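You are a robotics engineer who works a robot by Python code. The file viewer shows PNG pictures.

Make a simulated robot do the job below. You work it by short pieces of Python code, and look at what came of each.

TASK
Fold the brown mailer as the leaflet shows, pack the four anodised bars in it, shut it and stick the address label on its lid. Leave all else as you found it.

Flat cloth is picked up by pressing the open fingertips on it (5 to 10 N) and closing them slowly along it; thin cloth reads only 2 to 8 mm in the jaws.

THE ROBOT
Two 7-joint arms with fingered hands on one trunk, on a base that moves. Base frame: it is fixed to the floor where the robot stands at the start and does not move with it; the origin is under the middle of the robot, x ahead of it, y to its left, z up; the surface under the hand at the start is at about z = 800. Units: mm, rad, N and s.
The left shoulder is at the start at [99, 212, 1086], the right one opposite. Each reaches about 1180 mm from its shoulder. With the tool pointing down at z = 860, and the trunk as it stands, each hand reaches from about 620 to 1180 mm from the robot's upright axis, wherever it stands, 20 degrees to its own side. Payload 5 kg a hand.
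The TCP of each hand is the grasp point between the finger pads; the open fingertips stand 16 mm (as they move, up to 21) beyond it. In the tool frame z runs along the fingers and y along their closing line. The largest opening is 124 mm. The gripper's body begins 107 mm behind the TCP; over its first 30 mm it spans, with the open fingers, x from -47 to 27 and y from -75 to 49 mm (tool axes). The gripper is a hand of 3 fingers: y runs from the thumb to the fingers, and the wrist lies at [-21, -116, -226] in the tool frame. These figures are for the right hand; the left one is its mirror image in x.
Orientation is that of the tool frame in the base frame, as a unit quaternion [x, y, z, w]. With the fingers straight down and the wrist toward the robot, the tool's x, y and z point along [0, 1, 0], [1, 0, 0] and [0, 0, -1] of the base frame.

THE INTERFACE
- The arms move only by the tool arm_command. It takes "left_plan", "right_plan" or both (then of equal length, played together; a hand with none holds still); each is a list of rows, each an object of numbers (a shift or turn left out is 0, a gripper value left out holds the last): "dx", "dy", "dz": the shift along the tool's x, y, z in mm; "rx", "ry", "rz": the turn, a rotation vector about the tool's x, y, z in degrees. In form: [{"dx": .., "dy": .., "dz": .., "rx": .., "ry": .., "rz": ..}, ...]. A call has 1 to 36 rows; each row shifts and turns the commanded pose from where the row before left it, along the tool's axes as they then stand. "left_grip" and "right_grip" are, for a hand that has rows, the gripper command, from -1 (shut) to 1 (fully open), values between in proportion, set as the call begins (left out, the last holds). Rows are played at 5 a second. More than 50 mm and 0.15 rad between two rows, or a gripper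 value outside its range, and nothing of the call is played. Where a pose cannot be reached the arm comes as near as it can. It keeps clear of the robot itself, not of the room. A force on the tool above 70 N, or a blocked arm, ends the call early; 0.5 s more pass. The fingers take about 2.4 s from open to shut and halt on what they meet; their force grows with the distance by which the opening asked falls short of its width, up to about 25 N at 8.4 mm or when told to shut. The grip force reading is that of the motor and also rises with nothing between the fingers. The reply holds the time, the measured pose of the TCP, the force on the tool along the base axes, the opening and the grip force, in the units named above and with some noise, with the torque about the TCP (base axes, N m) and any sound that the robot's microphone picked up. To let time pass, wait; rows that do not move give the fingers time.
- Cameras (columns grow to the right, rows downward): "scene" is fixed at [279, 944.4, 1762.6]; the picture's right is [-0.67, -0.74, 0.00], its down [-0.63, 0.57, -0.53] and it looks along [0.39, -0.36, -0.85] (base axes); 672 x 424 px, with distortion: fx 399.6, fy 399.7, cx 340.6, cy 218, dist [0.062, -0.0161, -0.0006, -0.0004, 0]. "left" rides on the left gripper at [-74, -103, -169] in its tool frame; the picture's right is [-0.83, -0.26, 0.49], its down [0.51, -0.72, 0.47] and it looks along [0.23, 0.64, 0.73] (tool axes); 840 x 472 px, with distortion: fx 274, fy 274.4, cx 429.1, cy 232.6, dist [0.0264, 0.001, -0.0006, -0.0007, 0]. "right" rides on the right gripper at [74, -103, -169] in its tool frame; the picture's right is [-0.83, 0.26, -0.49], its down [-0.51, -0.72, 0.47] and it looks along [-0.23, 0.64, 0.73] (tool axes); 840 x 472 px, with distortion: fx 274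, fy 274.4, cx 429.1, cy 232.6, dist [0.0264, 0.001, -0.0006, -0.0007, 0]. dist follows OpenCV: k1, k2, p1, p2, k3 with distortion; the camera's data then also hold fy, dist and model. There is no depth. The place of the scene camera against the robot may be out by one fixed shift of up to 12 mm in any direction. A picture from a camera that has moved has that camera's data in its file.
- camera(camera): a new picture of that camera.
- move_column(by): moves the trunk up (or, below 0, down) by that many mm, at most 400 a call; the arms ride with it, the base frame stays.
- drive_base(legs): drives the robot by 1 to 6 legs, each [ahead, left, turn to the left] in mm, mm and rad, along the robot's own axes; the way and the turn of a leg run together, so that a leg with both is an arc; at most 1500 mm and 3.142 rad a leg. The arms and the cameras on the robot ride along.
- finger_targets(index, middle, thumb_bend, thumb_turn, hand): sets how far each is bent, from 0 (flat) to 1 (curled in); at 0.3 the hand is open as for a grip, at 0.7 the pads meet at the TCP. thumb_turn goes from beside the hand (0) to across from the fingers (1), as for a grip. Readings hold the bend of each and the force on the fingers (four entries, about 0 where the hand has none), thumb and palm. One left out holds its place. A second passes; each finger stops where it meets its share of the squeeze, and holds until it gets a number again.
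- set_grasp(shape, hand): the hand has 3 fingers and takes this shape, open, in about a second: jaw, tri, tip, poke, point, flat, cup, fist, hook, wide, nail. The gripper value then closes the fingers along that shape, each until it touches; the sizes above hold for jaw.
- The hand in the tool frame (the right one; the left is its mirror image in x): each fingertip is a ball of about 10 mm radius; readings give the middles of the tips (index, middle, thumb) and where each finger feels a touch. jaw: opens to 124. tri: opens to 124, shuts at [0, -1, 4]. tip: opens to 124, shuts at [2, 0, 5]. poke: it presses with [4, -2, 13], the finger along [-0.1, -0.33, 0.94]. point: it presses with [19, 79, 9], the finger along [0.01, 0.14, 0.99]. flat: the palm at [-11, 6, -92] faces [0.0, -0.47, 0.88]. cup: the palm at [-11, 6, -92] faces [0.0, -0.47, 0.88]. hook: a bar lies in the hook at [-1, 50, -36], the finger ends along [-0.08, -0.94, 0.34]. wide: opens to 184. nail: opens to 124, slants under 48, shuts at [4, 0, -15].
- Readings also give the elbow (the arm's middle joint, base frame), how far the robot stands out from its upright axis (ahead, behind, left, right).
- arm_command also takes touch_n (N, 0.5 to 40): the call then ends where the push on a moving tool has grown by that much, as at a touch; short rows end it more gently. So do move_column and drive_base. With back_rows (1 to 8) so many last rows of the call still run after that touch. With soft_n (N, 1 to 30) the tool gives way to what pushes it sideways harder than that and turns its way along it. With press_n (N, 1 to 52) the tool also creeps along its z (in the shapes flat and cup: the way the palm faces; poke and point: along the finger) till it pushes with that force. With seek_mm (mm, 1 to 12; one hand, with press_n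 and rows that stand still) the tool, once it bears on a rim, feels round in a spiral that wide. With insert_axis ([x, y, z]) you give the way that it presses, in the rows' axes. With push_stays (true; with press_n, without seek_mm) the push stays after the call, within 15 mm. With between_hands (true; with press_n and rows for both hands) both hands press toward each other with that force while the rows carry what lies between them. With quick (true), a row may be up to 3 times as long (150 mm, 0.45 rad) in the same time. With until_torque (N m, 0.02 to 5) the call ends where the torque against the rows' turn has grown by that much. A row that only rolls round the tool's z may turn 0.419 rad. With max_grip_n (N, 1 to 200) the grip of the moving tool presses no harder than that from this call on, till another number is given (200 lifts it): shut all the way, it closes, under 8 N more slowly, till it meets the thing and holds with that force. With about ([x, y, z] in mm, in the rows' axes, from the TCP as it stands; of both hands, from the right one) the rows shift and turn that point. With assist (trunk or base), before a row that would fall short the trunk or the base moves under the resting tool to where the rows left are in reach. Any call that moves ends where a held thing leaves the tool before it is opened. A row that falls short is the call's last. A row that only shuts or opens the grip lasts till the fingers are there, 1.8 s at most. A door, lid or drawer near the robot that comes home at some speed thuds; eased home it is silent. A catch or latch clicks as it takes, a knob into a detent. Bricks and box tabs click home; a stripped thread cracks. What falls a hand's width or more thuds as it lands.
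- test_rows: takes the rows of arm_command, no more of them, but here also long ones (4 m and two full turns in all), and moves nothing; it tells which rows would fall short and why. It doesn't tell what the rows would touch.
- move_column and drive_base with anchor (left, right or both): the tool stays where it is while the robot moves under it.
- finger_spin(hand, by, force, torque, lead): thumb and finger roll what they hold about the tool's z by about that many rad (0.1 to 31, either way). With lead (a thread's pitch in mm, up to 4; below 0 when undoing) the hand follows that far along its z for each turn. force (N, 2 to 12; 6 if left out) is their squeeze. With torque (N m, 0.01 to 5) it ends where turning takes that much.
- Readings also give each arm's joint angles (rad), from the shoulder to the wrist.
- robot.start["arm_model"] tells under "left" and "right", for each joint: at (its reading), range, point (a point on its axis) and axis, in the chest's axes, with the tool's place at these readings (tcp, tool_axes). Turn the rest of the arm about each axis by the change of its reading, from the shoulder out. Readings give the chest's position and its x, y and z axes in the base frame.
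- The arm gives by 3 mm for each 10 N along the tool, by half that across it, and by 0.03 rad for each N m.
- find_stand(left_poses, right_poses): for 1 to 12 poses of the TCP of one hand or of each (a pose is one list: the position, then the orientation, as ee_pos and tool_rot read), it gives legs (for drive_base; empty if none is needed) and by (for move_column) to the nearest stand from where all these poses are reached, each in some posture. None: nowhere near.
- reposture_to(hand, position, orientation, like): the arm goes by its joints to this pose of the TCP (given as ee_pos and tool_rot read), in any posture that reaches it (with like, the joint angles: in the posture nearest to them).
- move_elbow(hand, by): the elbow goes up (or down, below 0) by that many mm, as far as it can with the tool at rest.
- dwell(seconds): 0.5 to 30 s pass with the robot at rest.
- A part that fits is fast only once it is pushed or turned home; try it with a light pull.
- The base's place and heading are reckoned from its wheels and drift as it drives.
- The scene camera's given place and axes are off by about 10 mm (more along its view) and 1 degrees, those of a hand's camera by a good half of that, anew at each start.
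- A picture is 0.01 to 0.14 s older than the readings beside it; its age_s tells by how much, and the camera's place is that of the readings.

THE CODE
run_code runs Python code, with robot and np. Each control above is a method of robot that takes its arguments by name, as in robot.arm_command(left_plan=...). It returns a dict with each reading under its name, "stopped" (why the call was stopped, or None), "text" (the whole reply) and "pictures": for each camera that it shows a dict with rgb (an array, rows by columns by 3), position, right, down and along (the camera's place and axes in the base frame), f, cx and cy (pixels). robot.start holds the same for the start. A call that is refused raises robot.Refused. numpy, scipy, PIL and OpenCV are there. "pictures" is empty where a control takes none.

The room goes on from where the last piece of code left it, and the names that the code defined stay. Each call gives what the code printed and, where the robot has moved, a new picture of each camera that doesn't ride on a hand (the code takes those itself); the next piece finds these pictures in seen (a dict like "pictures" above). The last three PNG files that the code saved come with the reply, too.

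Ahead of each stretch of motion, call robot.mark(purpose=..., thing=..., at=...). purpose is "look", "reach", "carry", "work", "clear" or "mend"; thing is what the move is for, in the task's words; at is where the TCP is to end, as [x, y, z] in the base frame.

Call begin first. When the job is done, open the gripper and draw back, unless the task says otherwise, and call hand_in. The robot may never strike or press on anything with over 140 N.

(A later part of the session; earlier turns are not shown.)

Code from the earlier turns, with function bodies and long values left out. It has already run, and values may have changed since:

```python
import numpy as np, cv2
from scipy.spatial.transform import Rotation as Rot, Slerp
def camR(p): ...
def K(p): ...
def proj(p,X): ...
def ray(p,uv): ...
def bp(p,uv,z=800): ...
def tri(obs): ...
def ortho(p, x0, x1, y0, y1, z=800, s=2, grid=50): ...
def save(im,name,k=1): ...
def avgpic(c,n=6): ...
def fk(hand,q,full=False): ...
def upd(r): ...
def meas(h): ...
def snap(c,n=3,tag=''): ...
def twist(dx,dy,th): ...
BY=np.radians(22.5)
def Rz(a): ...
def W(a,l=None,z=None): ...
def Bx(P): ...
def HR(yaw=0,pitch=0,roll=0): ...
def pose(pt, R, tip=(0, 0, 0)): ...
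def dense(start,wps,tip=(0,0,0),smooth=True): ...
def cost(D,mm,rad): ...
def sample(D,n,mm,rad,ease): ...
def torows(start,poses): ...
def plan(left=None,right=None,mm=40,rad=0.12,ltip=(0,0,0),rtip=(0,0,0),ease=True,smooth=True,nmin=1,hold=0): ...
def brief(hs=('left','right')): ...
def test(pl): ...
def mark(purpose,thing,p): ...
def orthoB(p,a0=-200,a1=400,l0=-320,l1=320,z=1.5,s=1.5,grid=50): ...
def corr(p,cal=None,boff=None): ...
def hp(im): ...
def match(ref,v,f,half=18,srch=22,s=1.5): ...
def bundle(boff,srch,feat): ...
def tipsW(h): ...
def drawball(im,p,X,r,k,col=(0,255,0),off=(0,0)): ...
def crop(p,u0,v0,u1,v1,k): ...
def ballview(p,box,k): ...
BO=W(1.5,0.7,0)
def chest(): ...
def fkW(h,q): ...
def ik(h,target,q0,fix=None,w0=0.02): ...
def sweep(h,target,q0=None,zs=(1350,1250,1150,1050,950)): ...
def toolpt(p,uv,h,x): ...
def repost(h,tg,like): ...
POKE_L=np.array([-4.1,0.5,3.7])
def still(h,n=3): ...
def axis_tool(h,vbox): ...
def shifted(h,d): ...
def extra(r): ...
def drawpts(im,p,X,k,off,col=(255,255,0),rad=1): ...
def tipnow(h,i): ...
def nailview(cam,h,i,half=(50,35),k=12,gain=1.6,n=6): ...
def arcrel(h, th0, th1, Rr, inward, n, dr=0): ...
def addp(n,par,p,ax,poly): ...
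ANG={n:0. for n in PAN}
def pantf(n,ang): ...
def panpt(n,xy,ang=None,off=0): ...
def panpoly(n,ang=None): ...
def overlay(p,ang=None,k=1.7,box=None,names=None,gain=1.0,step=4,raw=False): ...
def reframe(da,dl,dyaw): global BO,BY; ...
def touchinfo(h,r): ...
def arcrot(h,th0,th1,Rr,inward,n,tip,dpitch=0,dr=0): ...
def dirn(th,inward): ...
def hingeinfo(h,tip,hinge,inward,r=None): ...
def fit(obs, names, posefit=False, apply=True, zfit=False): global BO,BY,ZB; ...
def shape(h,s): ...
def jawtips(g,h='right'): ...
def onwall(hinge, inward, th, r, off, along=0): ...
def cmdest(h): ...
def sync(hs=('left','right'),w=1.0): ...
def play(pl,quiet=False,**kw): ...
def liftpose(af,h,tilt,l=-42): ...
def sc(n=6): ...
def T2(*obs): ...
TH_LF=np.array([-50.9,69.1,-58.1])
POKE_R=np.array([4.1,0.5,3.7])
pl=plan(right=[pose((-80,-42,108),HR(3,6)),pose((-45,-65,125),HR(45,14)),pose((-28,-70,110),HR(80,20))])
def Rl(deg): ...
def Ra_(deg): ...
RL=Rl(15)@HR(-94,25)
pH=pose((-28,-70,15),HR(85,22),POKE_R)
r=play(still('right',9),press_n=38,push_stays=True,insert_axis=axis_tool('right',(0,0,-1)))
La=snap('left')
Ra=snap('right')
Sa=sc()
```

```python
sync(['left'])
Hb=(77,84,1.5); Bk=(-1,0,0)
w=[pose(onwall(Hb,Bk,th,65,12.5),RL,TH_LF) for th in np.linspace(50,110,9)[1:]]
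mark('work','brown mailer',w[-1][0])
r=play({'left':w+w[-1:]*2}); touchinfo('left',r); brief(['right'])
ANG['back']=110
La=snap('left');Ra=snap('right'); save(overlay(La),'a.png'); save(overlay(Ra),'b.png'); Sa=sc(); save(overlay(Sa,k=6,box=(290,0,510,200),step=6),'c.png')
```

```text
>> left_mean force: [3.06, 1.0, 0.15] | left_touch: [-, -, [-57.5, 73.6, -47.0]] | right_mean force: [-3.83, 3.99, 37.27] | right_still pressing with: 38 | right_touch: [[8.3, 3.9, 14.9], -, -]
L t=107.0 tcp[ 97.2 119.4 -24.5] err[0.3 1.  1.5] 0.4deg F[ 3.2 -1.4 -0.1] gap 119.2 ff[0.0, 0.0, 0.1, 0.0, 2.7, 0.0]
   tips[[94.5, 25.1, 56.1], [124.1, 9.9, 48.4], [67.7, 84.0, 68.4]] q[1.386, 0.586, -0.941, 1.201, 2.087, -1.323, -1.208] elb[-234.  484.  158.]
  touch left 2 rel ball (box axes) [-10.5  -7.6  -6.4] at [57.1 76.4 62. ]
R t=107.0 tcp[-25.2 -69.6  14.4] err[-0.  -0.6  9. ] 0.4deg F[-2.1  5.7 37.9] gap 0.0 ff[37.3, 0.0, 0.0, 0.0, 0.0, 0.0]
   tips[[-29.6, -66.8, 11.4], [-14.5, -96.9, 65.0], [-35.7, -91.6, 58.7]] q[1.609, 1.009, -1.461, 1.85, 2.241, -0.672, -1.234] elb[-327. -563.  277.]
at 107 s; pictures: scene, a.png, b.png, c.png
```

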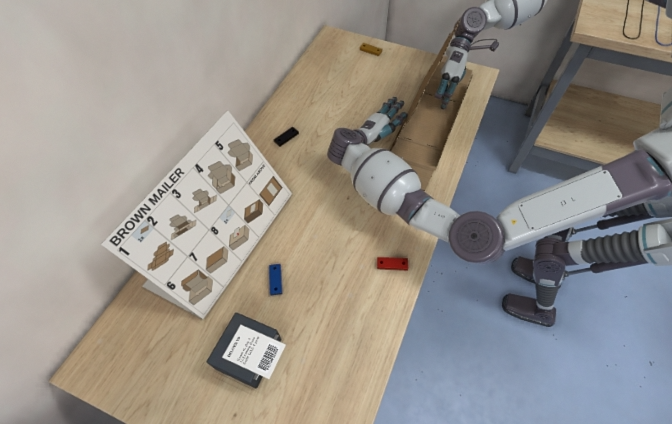

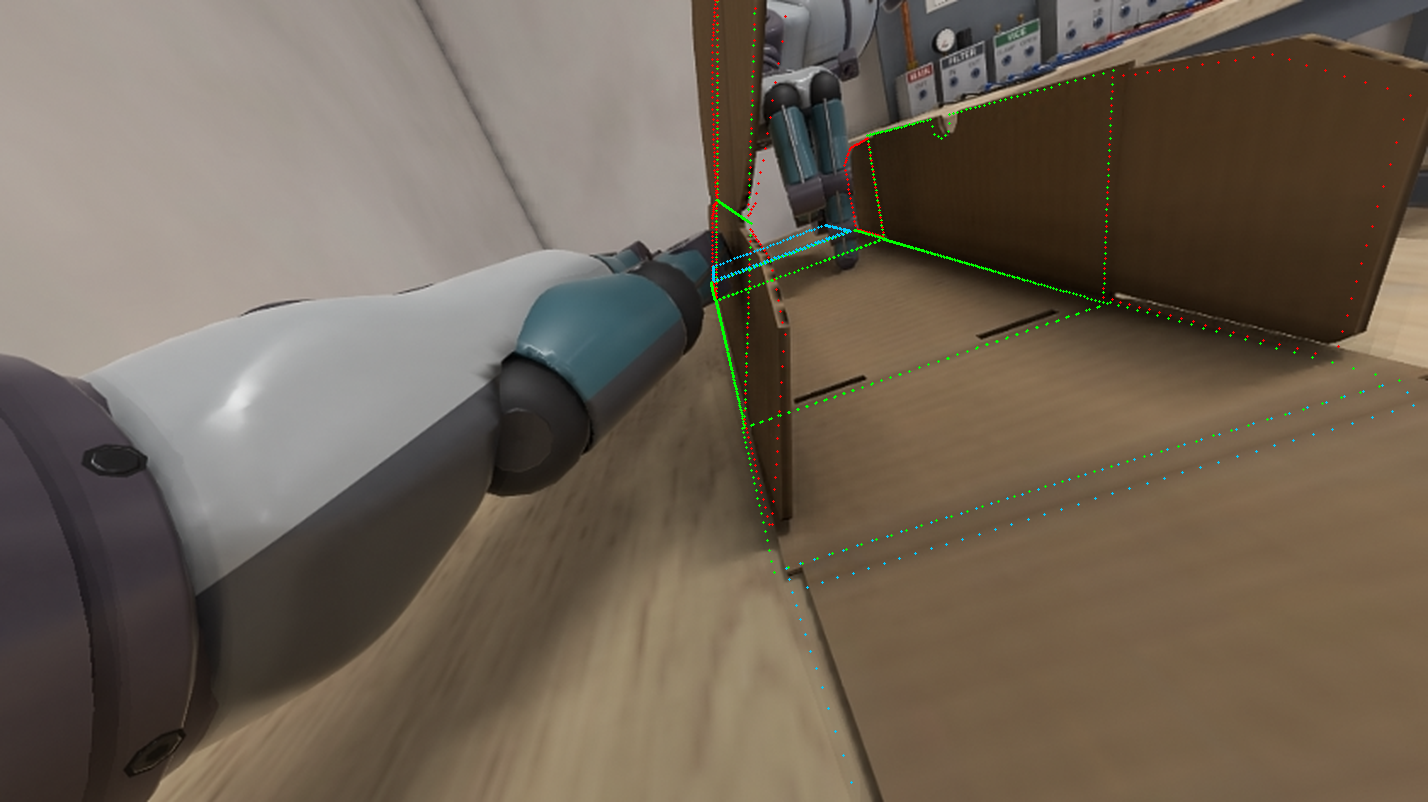

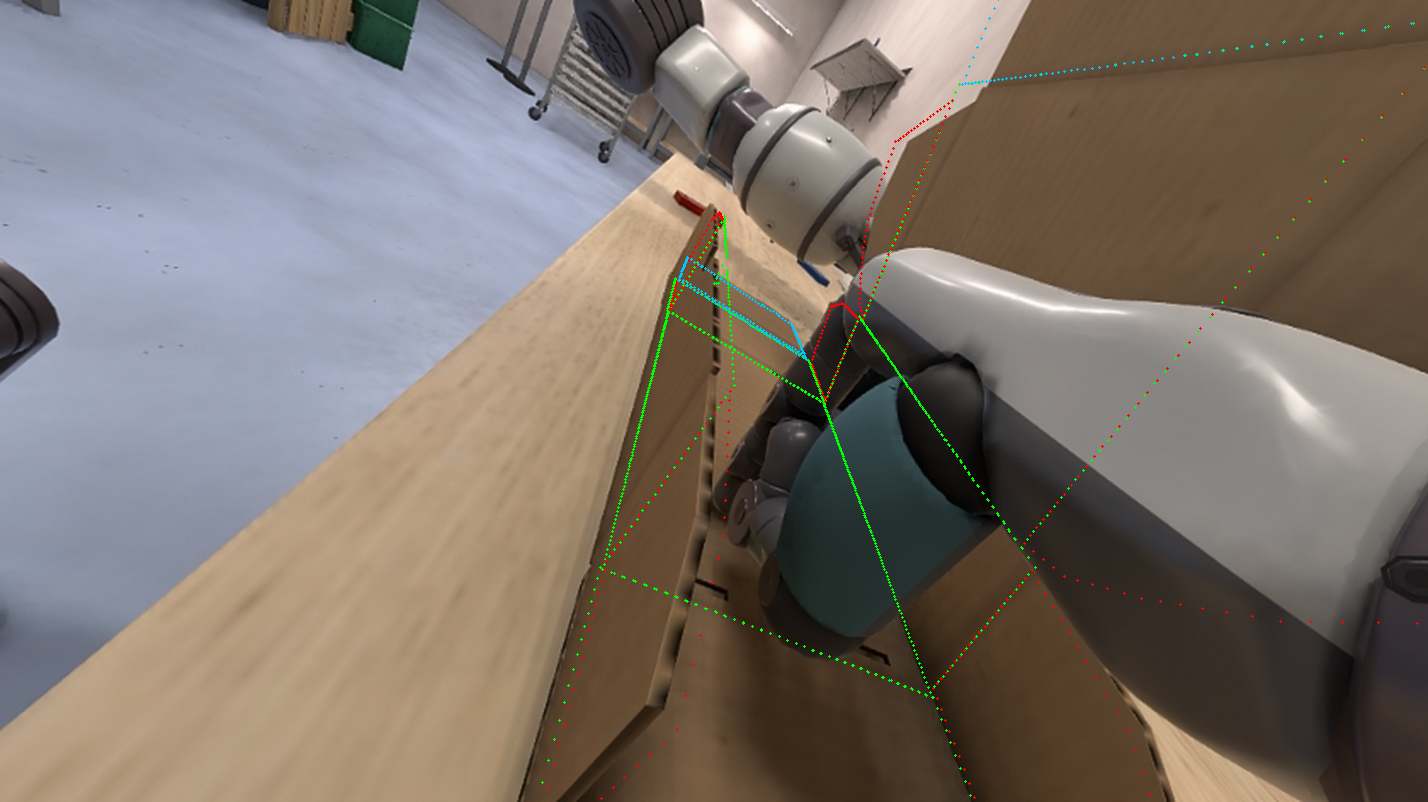

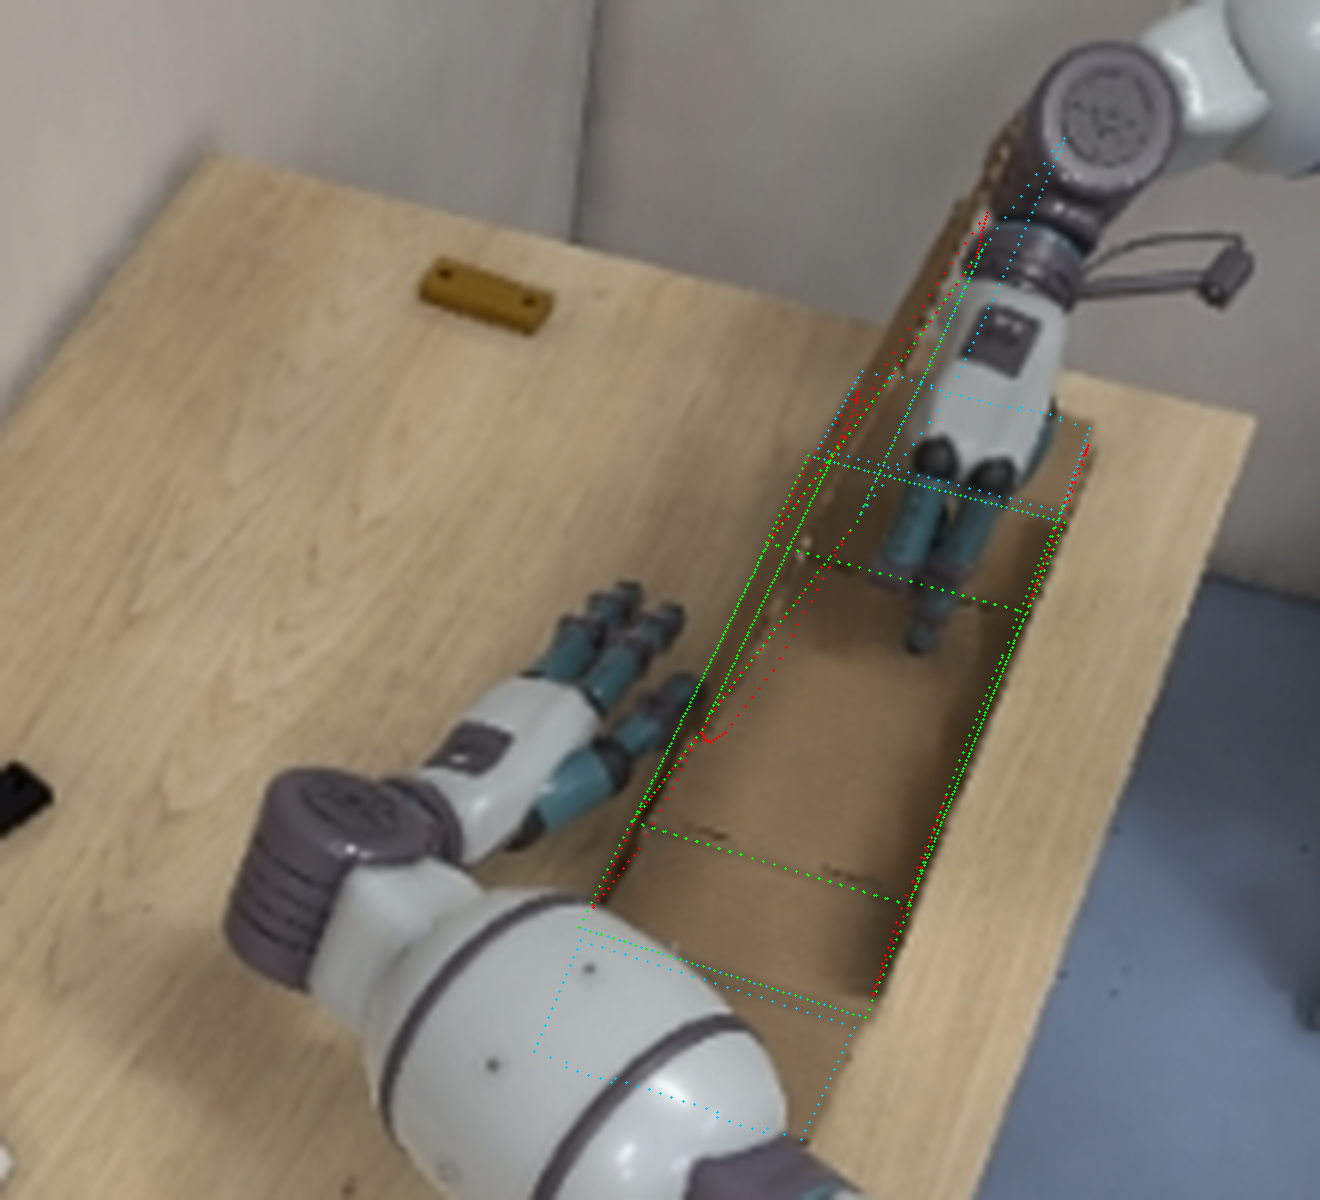

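```python
Hb=(77,75,1.5)
w=[pose(onwall(Hb,Bk,th,rr,13),RL,TH_LF) for th,rr in((98,66),(84,68),(70,80),(68,110),(70,138))]
mark('reach','brown mailer',w[-1][0])
play(plan(left=w,ltip=TH_LF,mm=22),quiet=True)
Sa=sc(); La=snap('left'); ANG['back']=75; save(overlay(La),'a.png')
sync(['right']); brief()
pH=pose((-25,-222,14),HR(86,20),POKE_R)
mark('reach','brown mailer',pH[0])
play(plan(right=[pose((-28,-80,28),HR(85,22),POKE_R),pose((-25,-205,30),HR(86,20),POKE_R),pH],mm=30),quiet=True)
r=play(still('right',5),press_n=28,push_stays=True,insert_axis=axis_tool('right',(0,0,-1)))
La=snap('left'); Ra=snap('right'); save(overlay(La),'a.png'); save(overlay(Ra),'b.png')
```

```text
!! off by left 6.5
L t=109.7 tcp[169.6 108.3  28.1] err[ 1.4 -0.6 -2.9] 0.6deg F[0.2 0.1 0. ] gap 119.2 ff[0.0, 0.1, 0.0, 0.1, 0.0, 0.0]
   tips[[165.9, 13.9, 108.7], [195.4, -1.5, 101.1], [137.5, 73.5, 120.5]] q[1.543, 0.469, -0.955, 0.962, 2.094, -1.426, -1.232] elb[-178.  433.  197.]
R t=109.7 tcp[-25.2 -69.6  14.4] err[-0.5 -1.2 10.2] 0.0deg F[-2.5  4.7 37.7] gap 0.0 ff[37.1, 0.0, 0.0, 0.1, 0.0, 0.0]
   tips[[-29.6, -66.8, 11.4], [-14.5, -96.9, 65.0], [-35.7, -91.6, 58.7]] q[1.611, 1.011, -1.461, 1.85, 2.239, -0.67, -1.232] elb[-327. -563.  277.]
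  >> left_mean force: [0.28, 0.17, -0.13] | right_mean force: [-1.57, -0.54, 22.76] | right_still pressing with: 28 | right_touch: [[8.7, 7.4, 15.0], -, -]
R t=113.3 tcp[ -22.3 -226.6   15.1] err[-0.6 -1.2 -0.6] 0.2deg F[-2.3  1.  27.7] gap 0.0 ff[28.7, 0.0, 0.1, 0.0, 0.1, 0.0]
   tips[[-26.1, -222.0, 11.7], [-11.0, -250.7, 67.2], [-32.2, -246.0, 60.7]] q[1.569, 1.175, -1.379, 1.73, 2.358, -0.923, -1.445] elb[-394. -604.  304.]
at 113 s; pictures: scene, a.png, b.png
```

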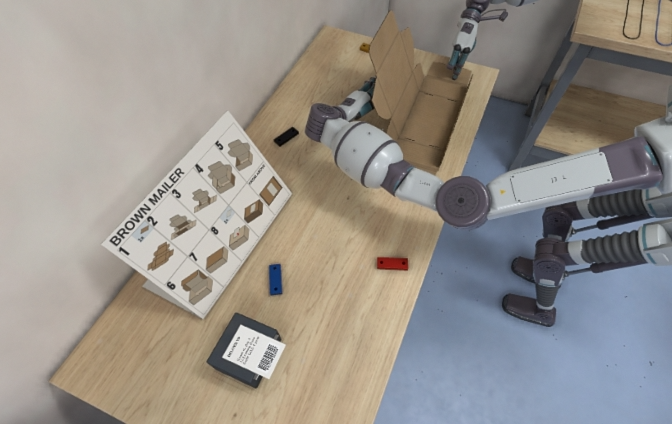

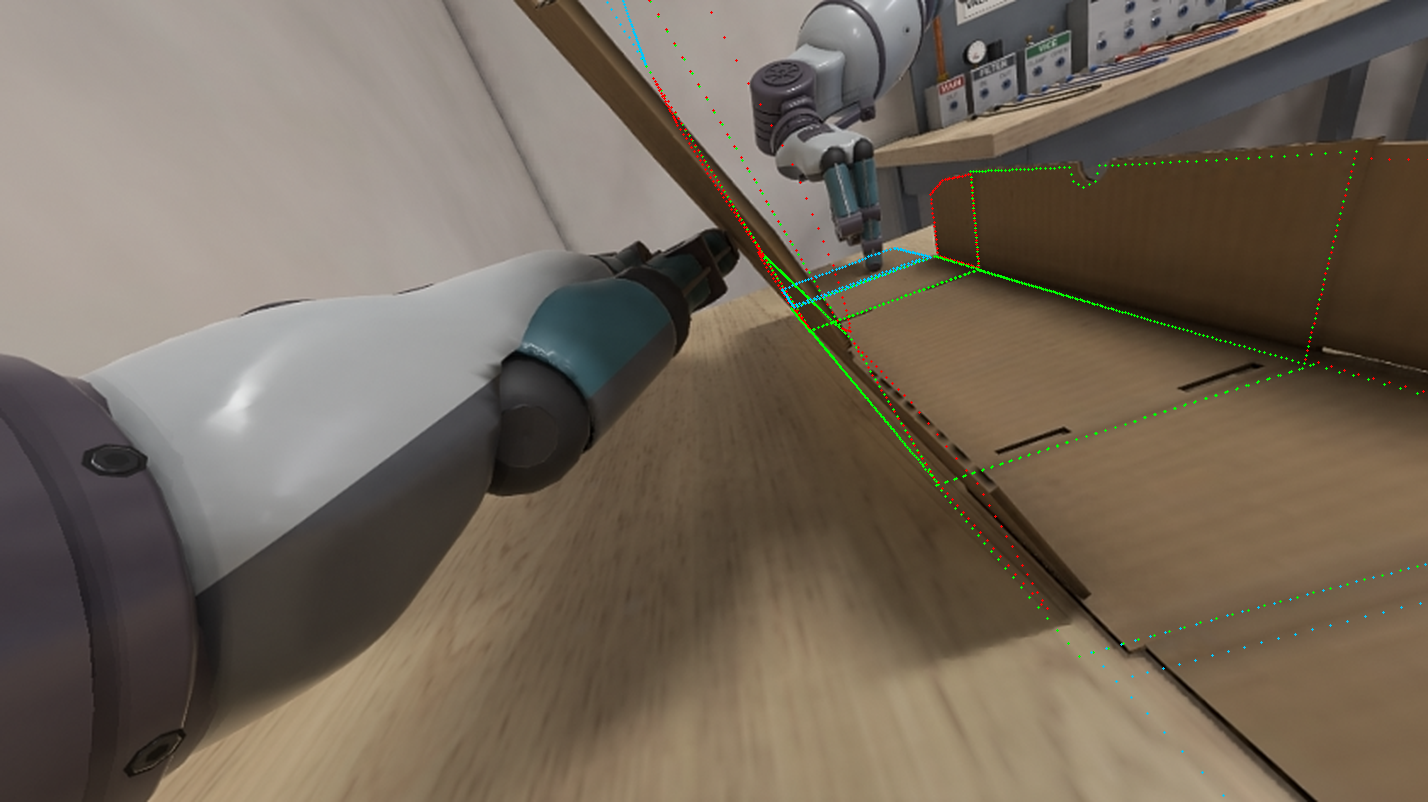

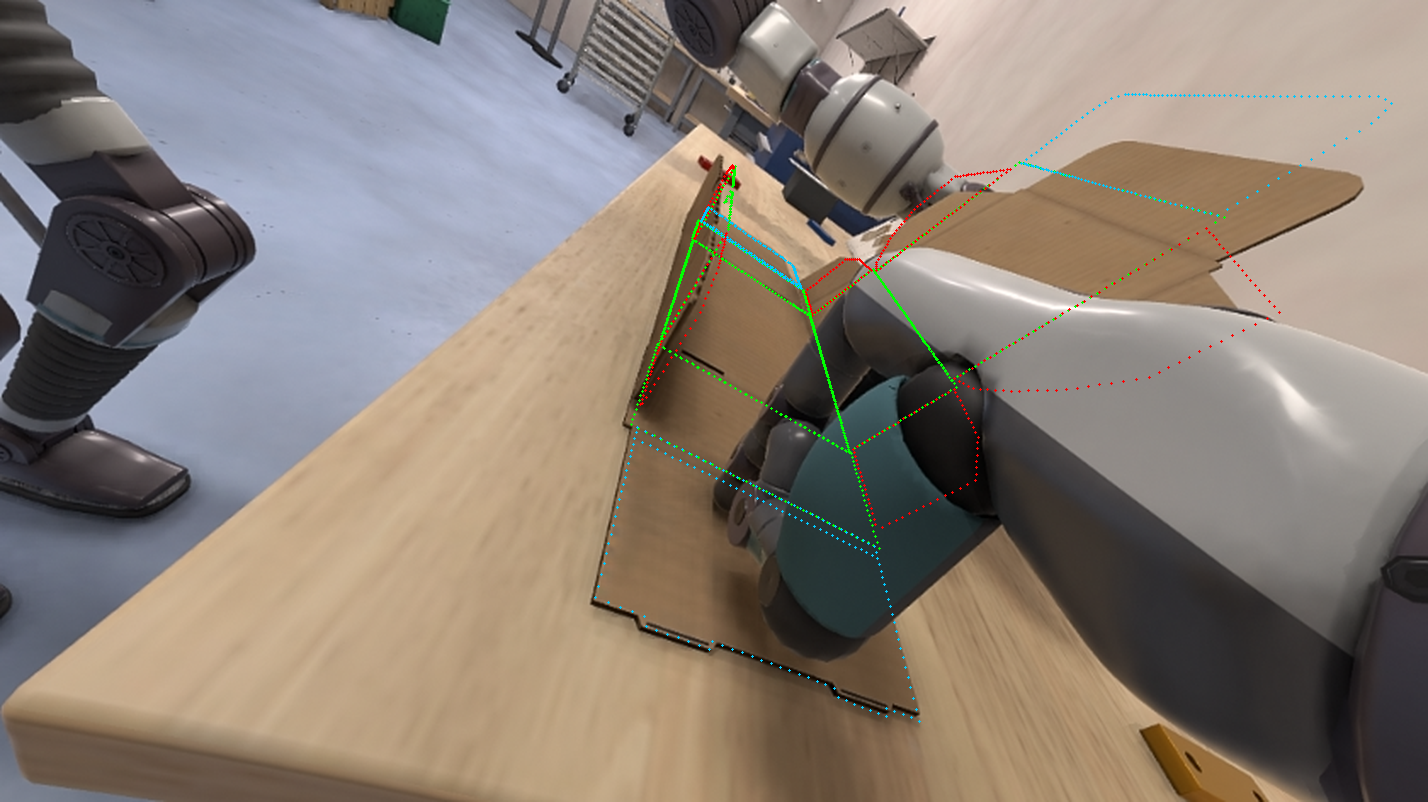

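```python
reframe(-2.5,0,0.5)
Hb=(76.5,75,1.5)
w=[pose(onwall(Hb,Bk,th,138,13),RL,TH_LF) for th in np.linspace(70,134,10)[1:]]
mark('work','brown mailer',w[-1][0])
r=play(plan(left=w,ltip=TH_LF,mm=15,hold=2)); touchinfo('left',r); brief(['right'])
ANG['back']=133
La=snap('left');Ra=snap('right'); save(overlay(La),'a.png'); save(overlay(Ra),'b.png')
```

```text
>> left_mean force: [0.95, 0.66, 1.4] | left_touch: [-, -, [-62.5, 71.8, -48.7]] | right_mean force: [-2.42, 1.86, 27.75] | right_still pressing with: 28 | right_touch: [[7.4, 6.6, 13.6], -, -]
L t=116.8 tcp[ 20.9 109.1  14.8] err[ 0.2 -0.1 -2.1] 0.2deg F[0.8 0.5 2. ] gap 119.2 ff[0.0, 0.0, 0.1, 0.0, 1.4, 0.0]
   tips[[17.7, 15.0, 95.8], [47.1, -0.5, 87.9], [-12.0, 75.0, 108.6]] q[1.309, 0.731, -0.927, 1.539, 2.087, -1.211, -1.049] elb[-274.  545.  155.]
  touch left 2 rel ball (box axes) [-11.6  -5.5  -5. ] at [-23.6  69.5 103.6]
R t=116.8 tcp[ -20.6 -225.9   13.9] err[ 0.7 -0.7  6.6] 0.2deg F[-1.   0.9 27.4] gap 0.0 ff[27.6, 0.1, 0.1, 0.1, 0.1, 0.0]
   tips[[-24.3, -221.8, 10.3], [-9.4, -250.0, 66.0], [-30.5, -246.7, 58.4]] q[1.569, 1.175, -1.379, 1.73, 2.356, -0.92, -1.443] elb[-397. -601.  302.]
at 117 s; pictures: scene, a.png, b.png
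```

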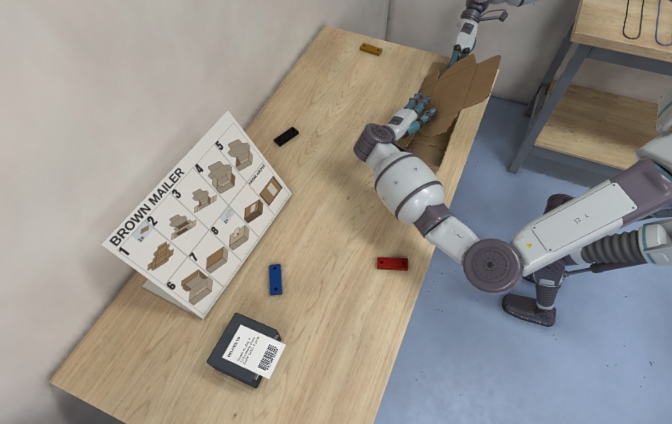

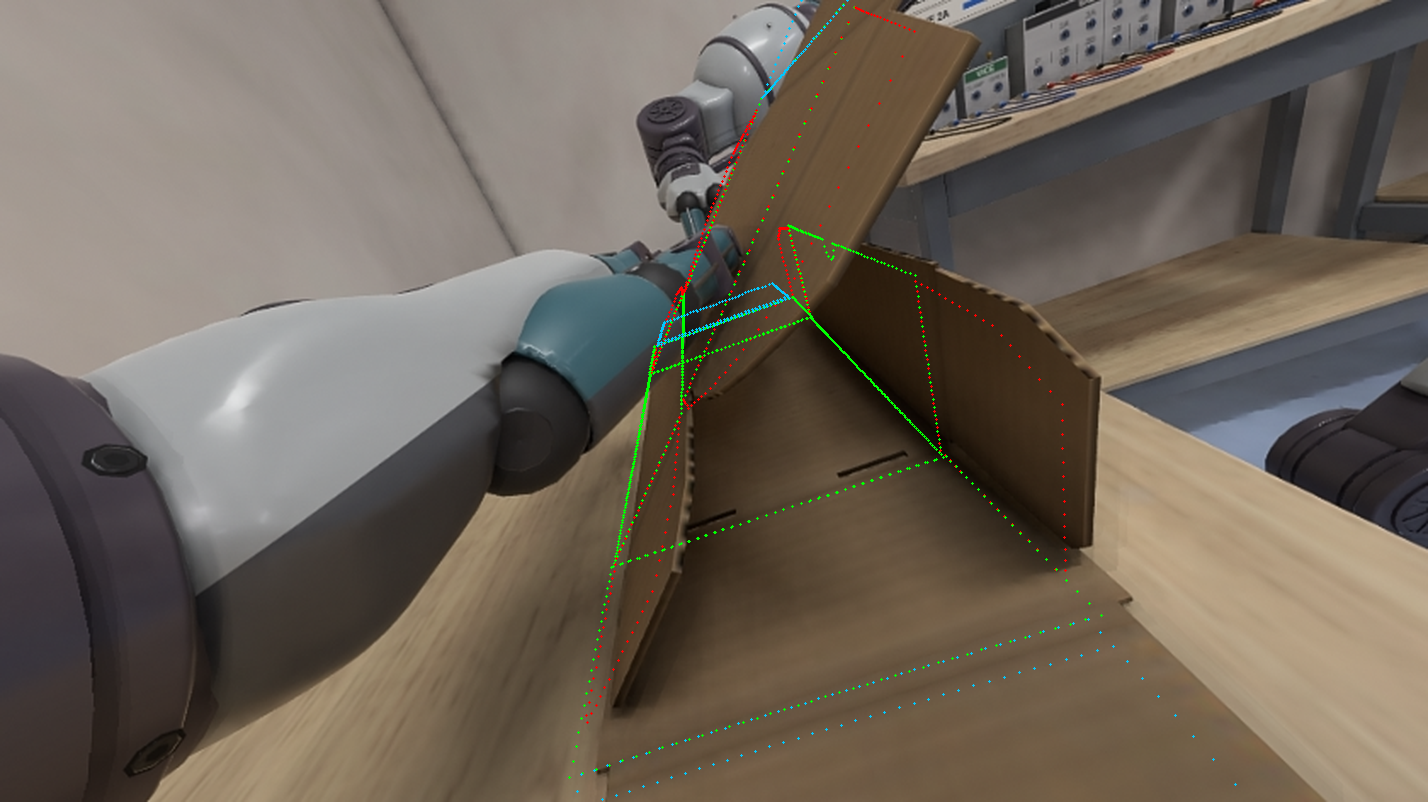

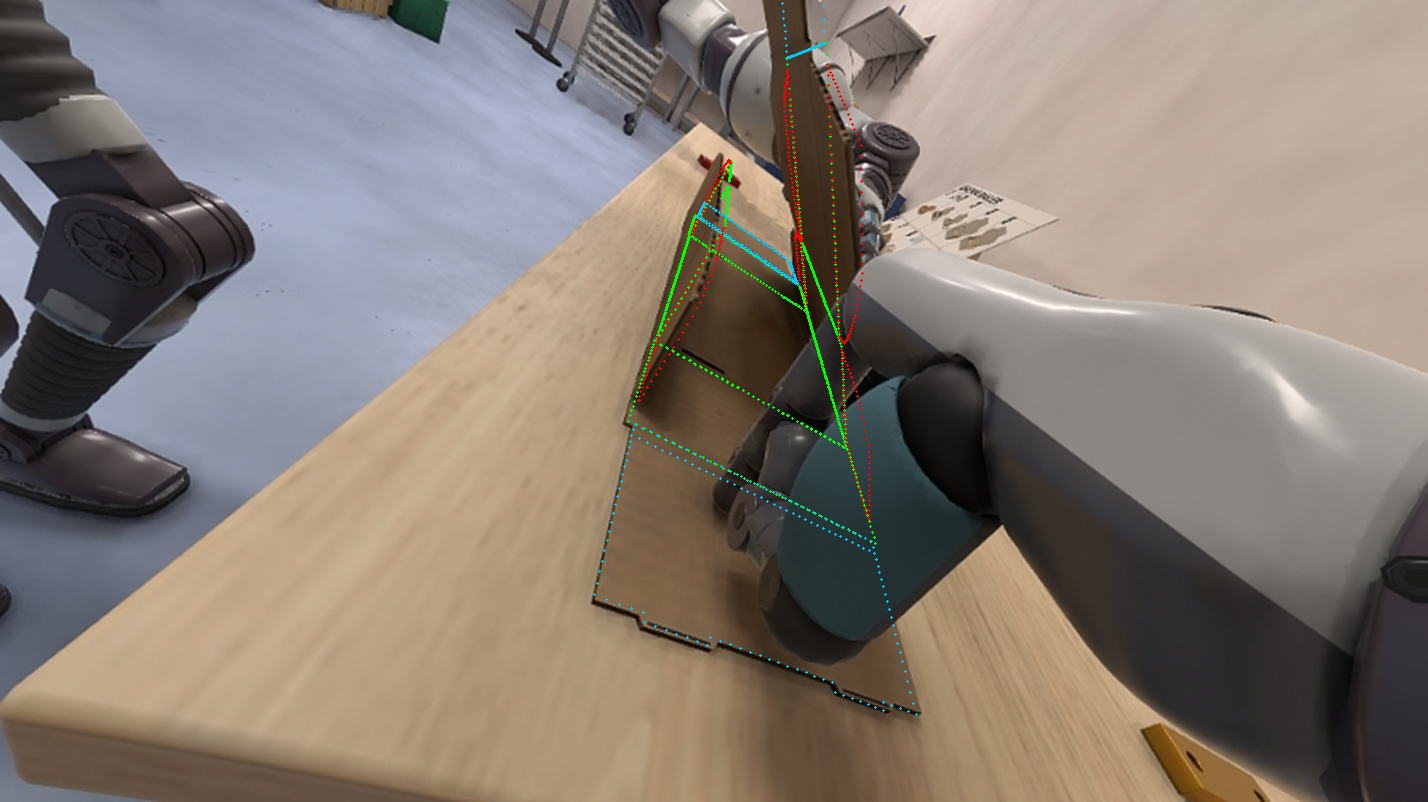

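```python
w=[pose(onwall(Hb,Bk,th,138,13),RL,TH_LF) for th in (120,105,92)]+[pose((108,90,137),RL,TH_LF),pose((115,200,135),Rl(10)@HR(-93,30),TH_LF),pose((112,295,125),Rl(3)@HR(-91,38),TH_LF)]
mark('clear','brown mailer',w[-1][0])
play(plan(left=w,ltip=TH_LF,mm=32),quiet=True); brief(['left'])
shape('left','poke')
RE=HR(-90,44)
pE=pose((100,215,45),RE,POKE_L)
mark('reach','brown mailer',pE[0])
play(plan(left=[pE],ltip=POKE_L,mm=25))
ANG['back']=91
La=snap('left');Ra=snap('right'); save(overlay(La),'a.png'); save(overlay(Ra),'b.png'); Sa=sc(); save(overlay(Sa,k=6,box=(290,0,510,200),step=6),'c.png')
```

```text
L t=120.4 tcp[158.6 312.9  35.7] err[-0.   0.   0.9] 0.3deg F[-0.6 -0.6  0.7] gap 119.2 ff[0.0, 0.0, 0.1, 0.1, 0.0, 0.0]
   tips[[145.4, 237.4, 133.4], [176.9, 224.2, 134.9], [111.2, 294.6, 125.0]] q[1.389, 0.712, -0.744, 0.949, 2.286, -1.525, -1.567] elb[-250.  542.  184.]
  >> right_still pressing with: 28 | right_touch: [[7.1, 9.3, 13.8], -, -]
  shape left poke [[-2.6, 9.4, 5.9], [12.7, -4.8, -55.3], [-14.1, -0.5, -47.9]] [0.66, 0.92, 1.0, 0.93]
  >> right_still pressing with: 28 | right_touch: [[7.3, 9.0, 13.9], -, -]
L t=122.9 tcp[103.1 217.9  48.1] err[-1.  -0.   0.8] 0.3deg F[-0.  -0.3  0. ] gap 0.0 ff[0.0, 0.0, 0.0, 0.0, 0.1, 0.1]
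   tips[[98.2, 213.9, 45.7], [115.9, 260.4, 85.8], [94.9, 255.0, 82.2]] q[1.203, 0.756, -0.674, 1.316, 2.342, -1.283, -1.501] elb[-304.  559.  143.]
at 123 s; pictures: scene, a.png, b.png, c.png
```

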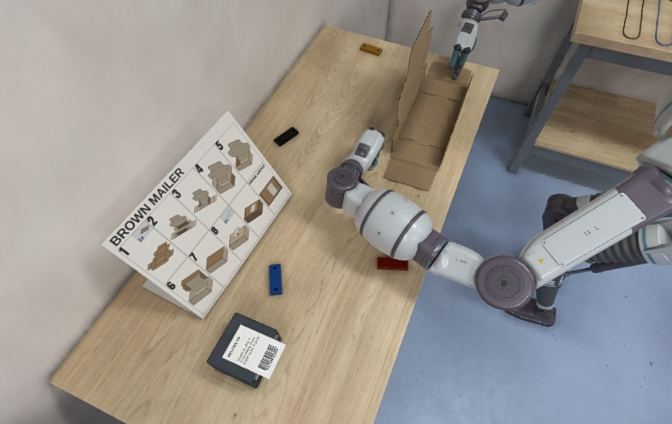

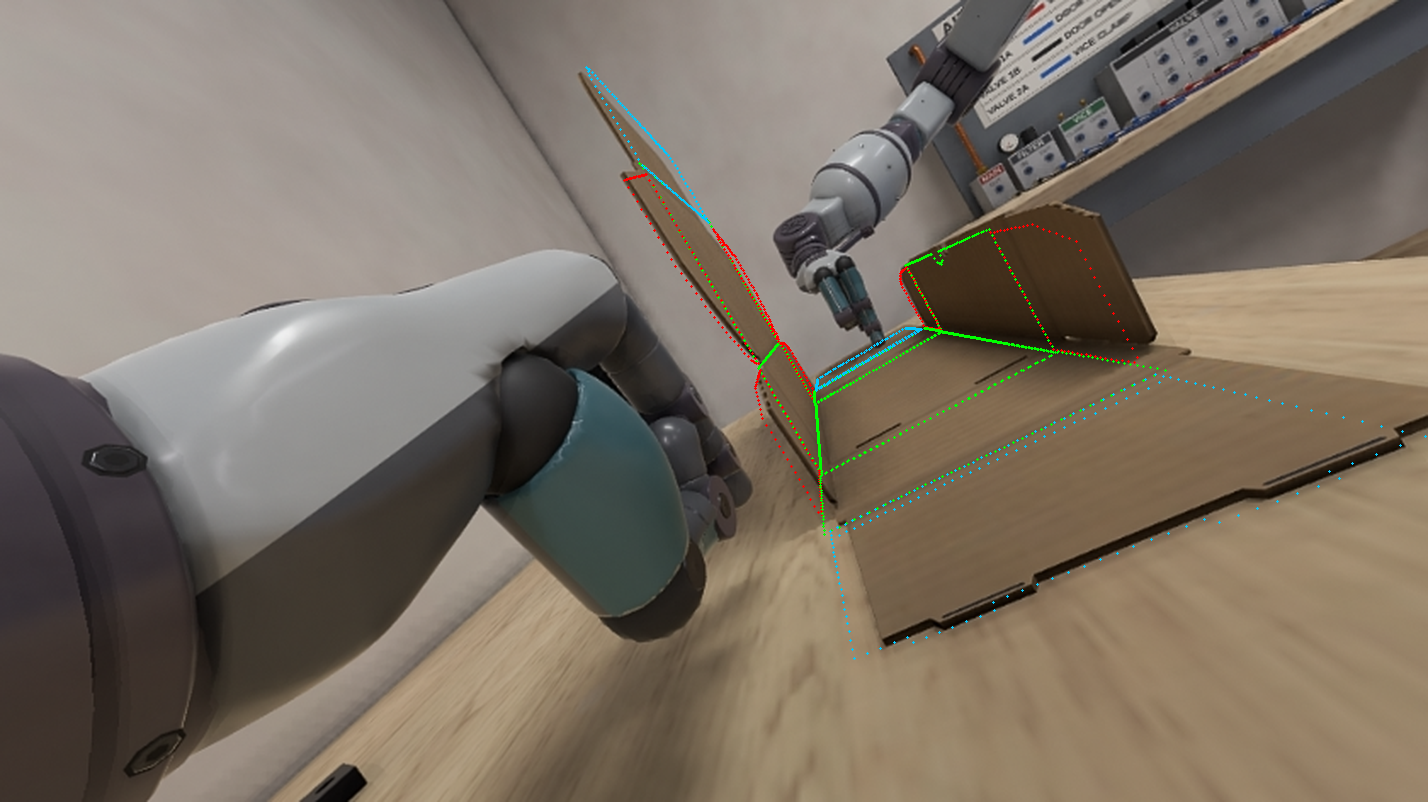

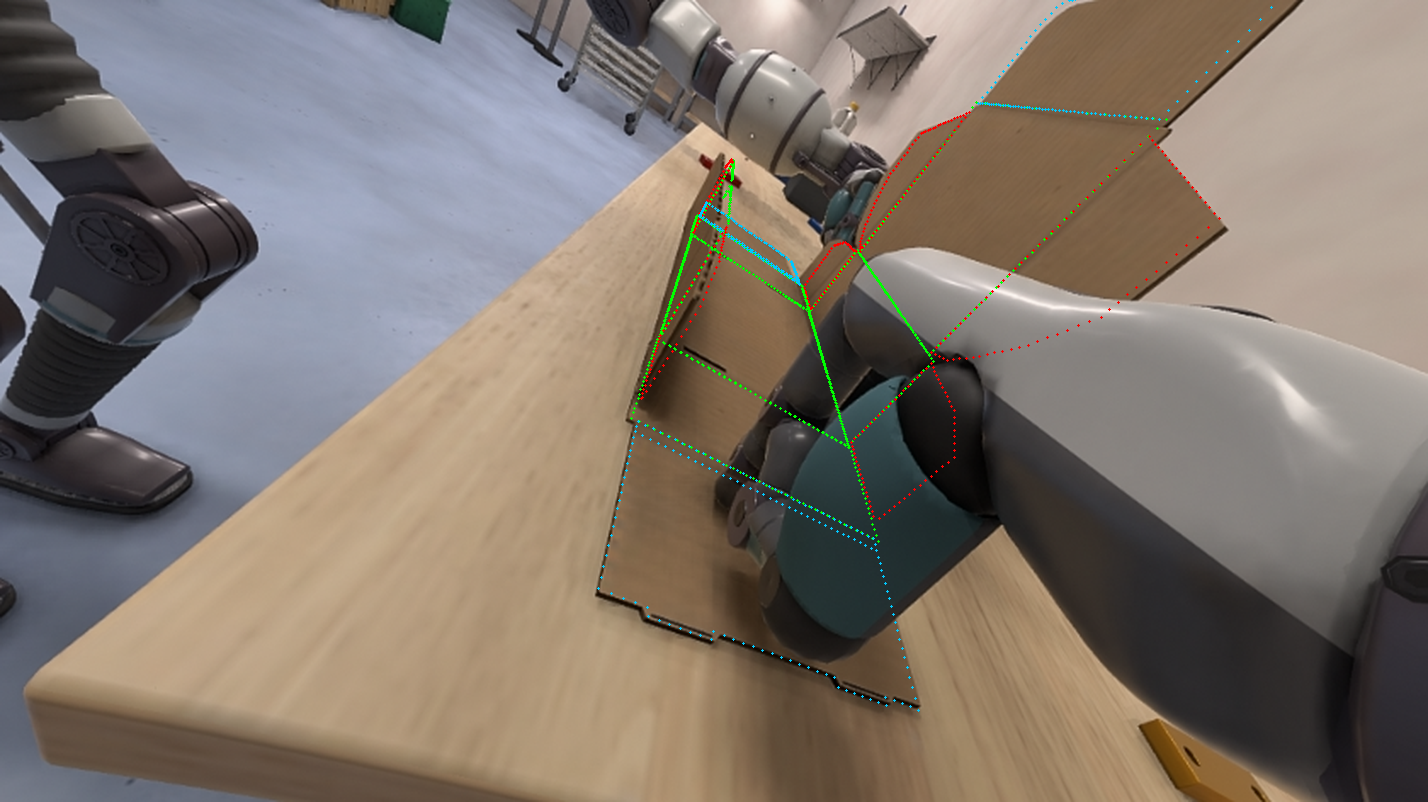

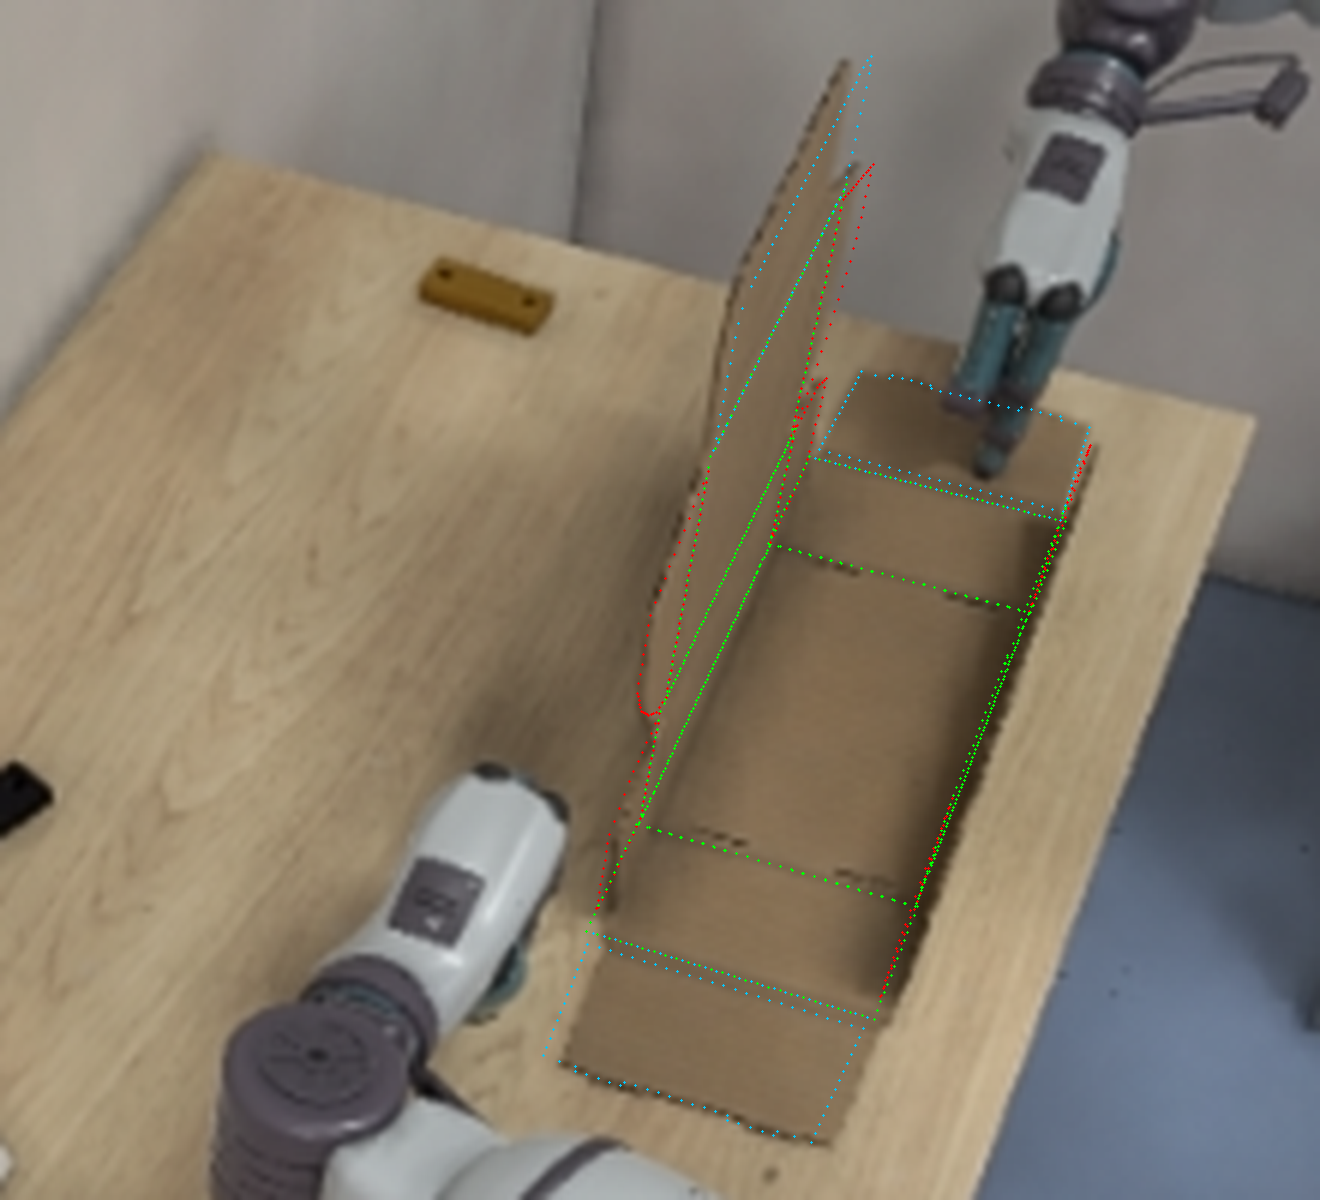

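```python
obs=[(La,'inL',(70.5,285),(885,638),1.7),(La,'sideL',(77.5,199),(840,520),1.7),(La,'sideL',(-77.5,199),(1189,350),1.7),(La,'front',(-157,116),(1006,217),1.7),(La,'feL',(-138,188),(1100,213),1.7),(La,'feL',(-82,188),(1154,333),1.7),(La,'dfL',(275,179),(626,174),1.7),
(Ra,'inR',(-70.5,-285),(597,594),1.7),(Ra,'inR',(70.5,-285),(918,705),1.7),(Ra,'dfR',(275,-179),(1226,228),1.7),(Ra,'lid',(308,-107.5),(1170,129),1.7),(Sa,'inL',(70.5,285),(560,1062),6,(290,0)),(Sa,'inL',(-70.5,285),(828,1143),6,(290,0))]
fit(obs,['front','back'],posefit=True)
save(overlay(La),'a.png'); print(BO,np.degrees(BY))
```

```text
{'front': np.float64(87.0), 'back': np.float64(88.7), 'da': np.float64(-5.7), 'dl': np.float64(-0.8), 'dyaw': np.float64(1.1)} res [2.1, 4.9, 1.1, 3.8, -1.2, 4.2, 0.2, 1.1, 0.9, 7.6, 2.1, 6.9, -0.0, 2.5, -0.2, 0.6, -0.2, 1.8, -0.0, -0.9, 1.0, -1.1, 0.6, 0.2, 1.2, 0.5]
[814.04196338  56.11452574 800.        ] 25.025564018946532
at 123 s; pictures: a.png
```

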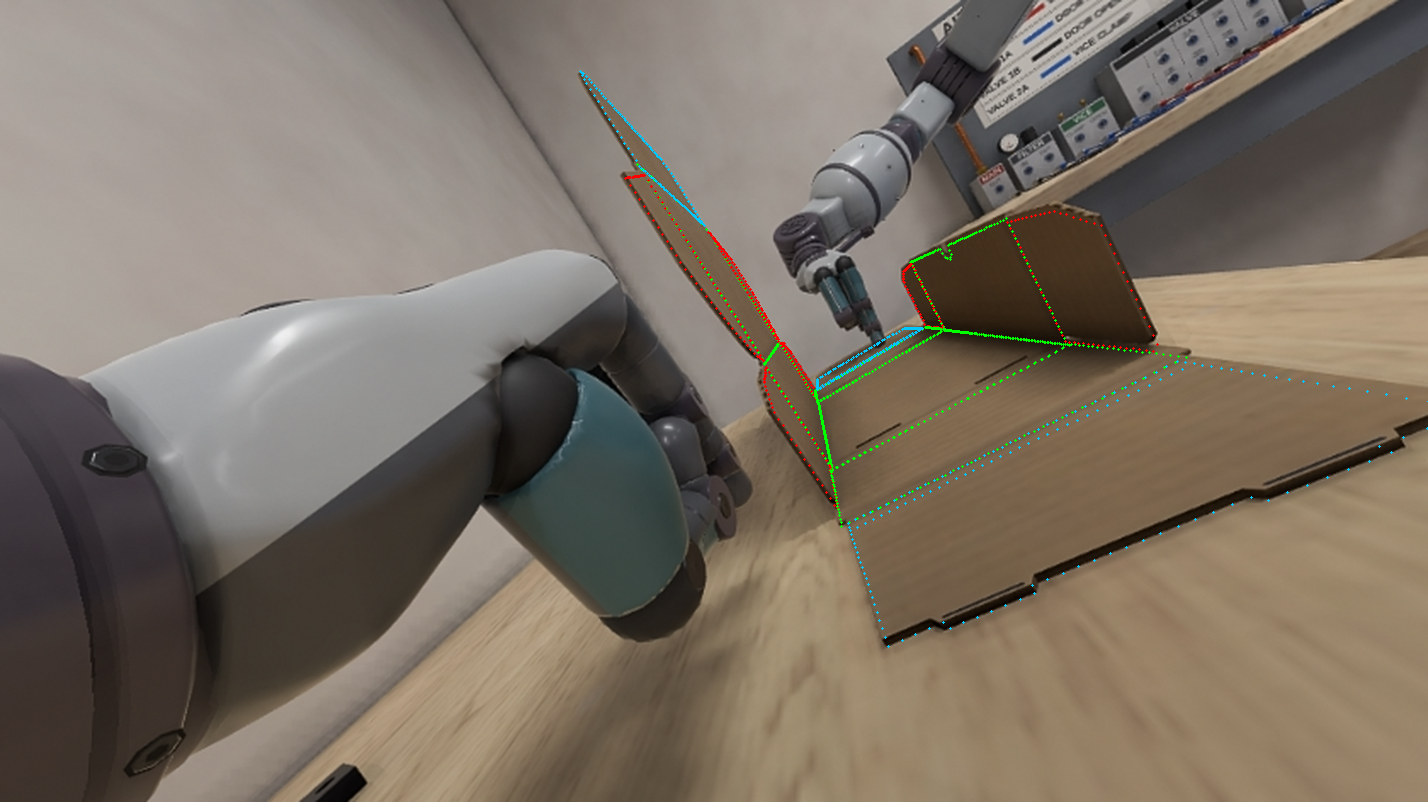

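```python
def earpt(sa,sl,eps,r=57,off=13.5,z=38):
    e=np.radians(eps)
    d=np.array([-sa*np.sin(e),sl*np.cos(e)]); n=np.array([sa*np.cos(e),sl*np.sin(e)])
    q=np.array([sa*77.0,sl*115.5])+r*d+off*n
    return np.array([q[0],q[1],z])
RE=HR(-90,43)
w=[pose((103,180,41),RE,POKE_L)]+[pose(earpt(1,1,e,z=40),RE,POKE_L) for e in np.linspace(0,128,9)]
mark('work','brown mailer',w[-1][0])
pl=plan(left=w,ltip=POKE_L,mm=11,hold=2); print(len(pl['left'])); test(pl)
r=play(pl); touchinfo('left',r); brief(['right'])
ANG['beL']=128
La=snap('left');Ra=snap('right'); save(overlay(La),'a.png'); Sa=sc(); save(overlay(Sa,k=6,box=(290,0,510,200),step=6),'c.png')
```

```text
20
test: every row is in reach
left fingertips at the last pose, as now bent (base frame): [[797.0, 149.0, 840.0], [794.0, 197.0, 881.0], [777.0, 184.0, 876.0]]
  >> left_mean force: [-0.53, 1.65, 1.65] | left_touch: [-, [20.6, 23.7, -27.9], -] | right_mean force: [-0.42, -4.86, 26.72] | right_still pressing with: 28 | right_touch: [[7.6, 9.0, 13.1], -, -]
L t=127.0 tcp[26.8 94.8 42.7] err[-1.1  0.8  0.3] 0.5deg F[-0.2  1.5  1.5] gap 0.0 ff[0.1, 2.1, 0.1, 0.0, 0.0, 0.1]
   tips[[22.4, 90.3, 41.0], [39.6, 137.5, 80.8], [18.5, 131.4, 77.3]] q[1.086, 0.77, -0.737, 1.676, 2.231, -0.97, -1.363] elb[-321.  572.  119.]
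  touch left 1 rel ball (box axes) [  7.6 -41.2  -1.4] at [47.2 96.3 79.4]
R t=127.0 tcp[ -20.7 -227.1   12.7] err[-0.6 -2.9  5.4] 0.2deg F[-2.8 -4.9 26.7] gap 0.0 ff[27.0, 0.1, 0.0, 0.0, 0.0, 0.0]
   tips[[-24.3, -221.7, 9.5], [-10.2, -251.4, 64.8], [-30.0, -247.2, 58.5]] q[1.566, 1.176, -1.379, 1.726, 2.358, -0.923, -1.449] elb[-400. -591.  304.]
at 127 s; pictures: scene, a.png, c.png
```

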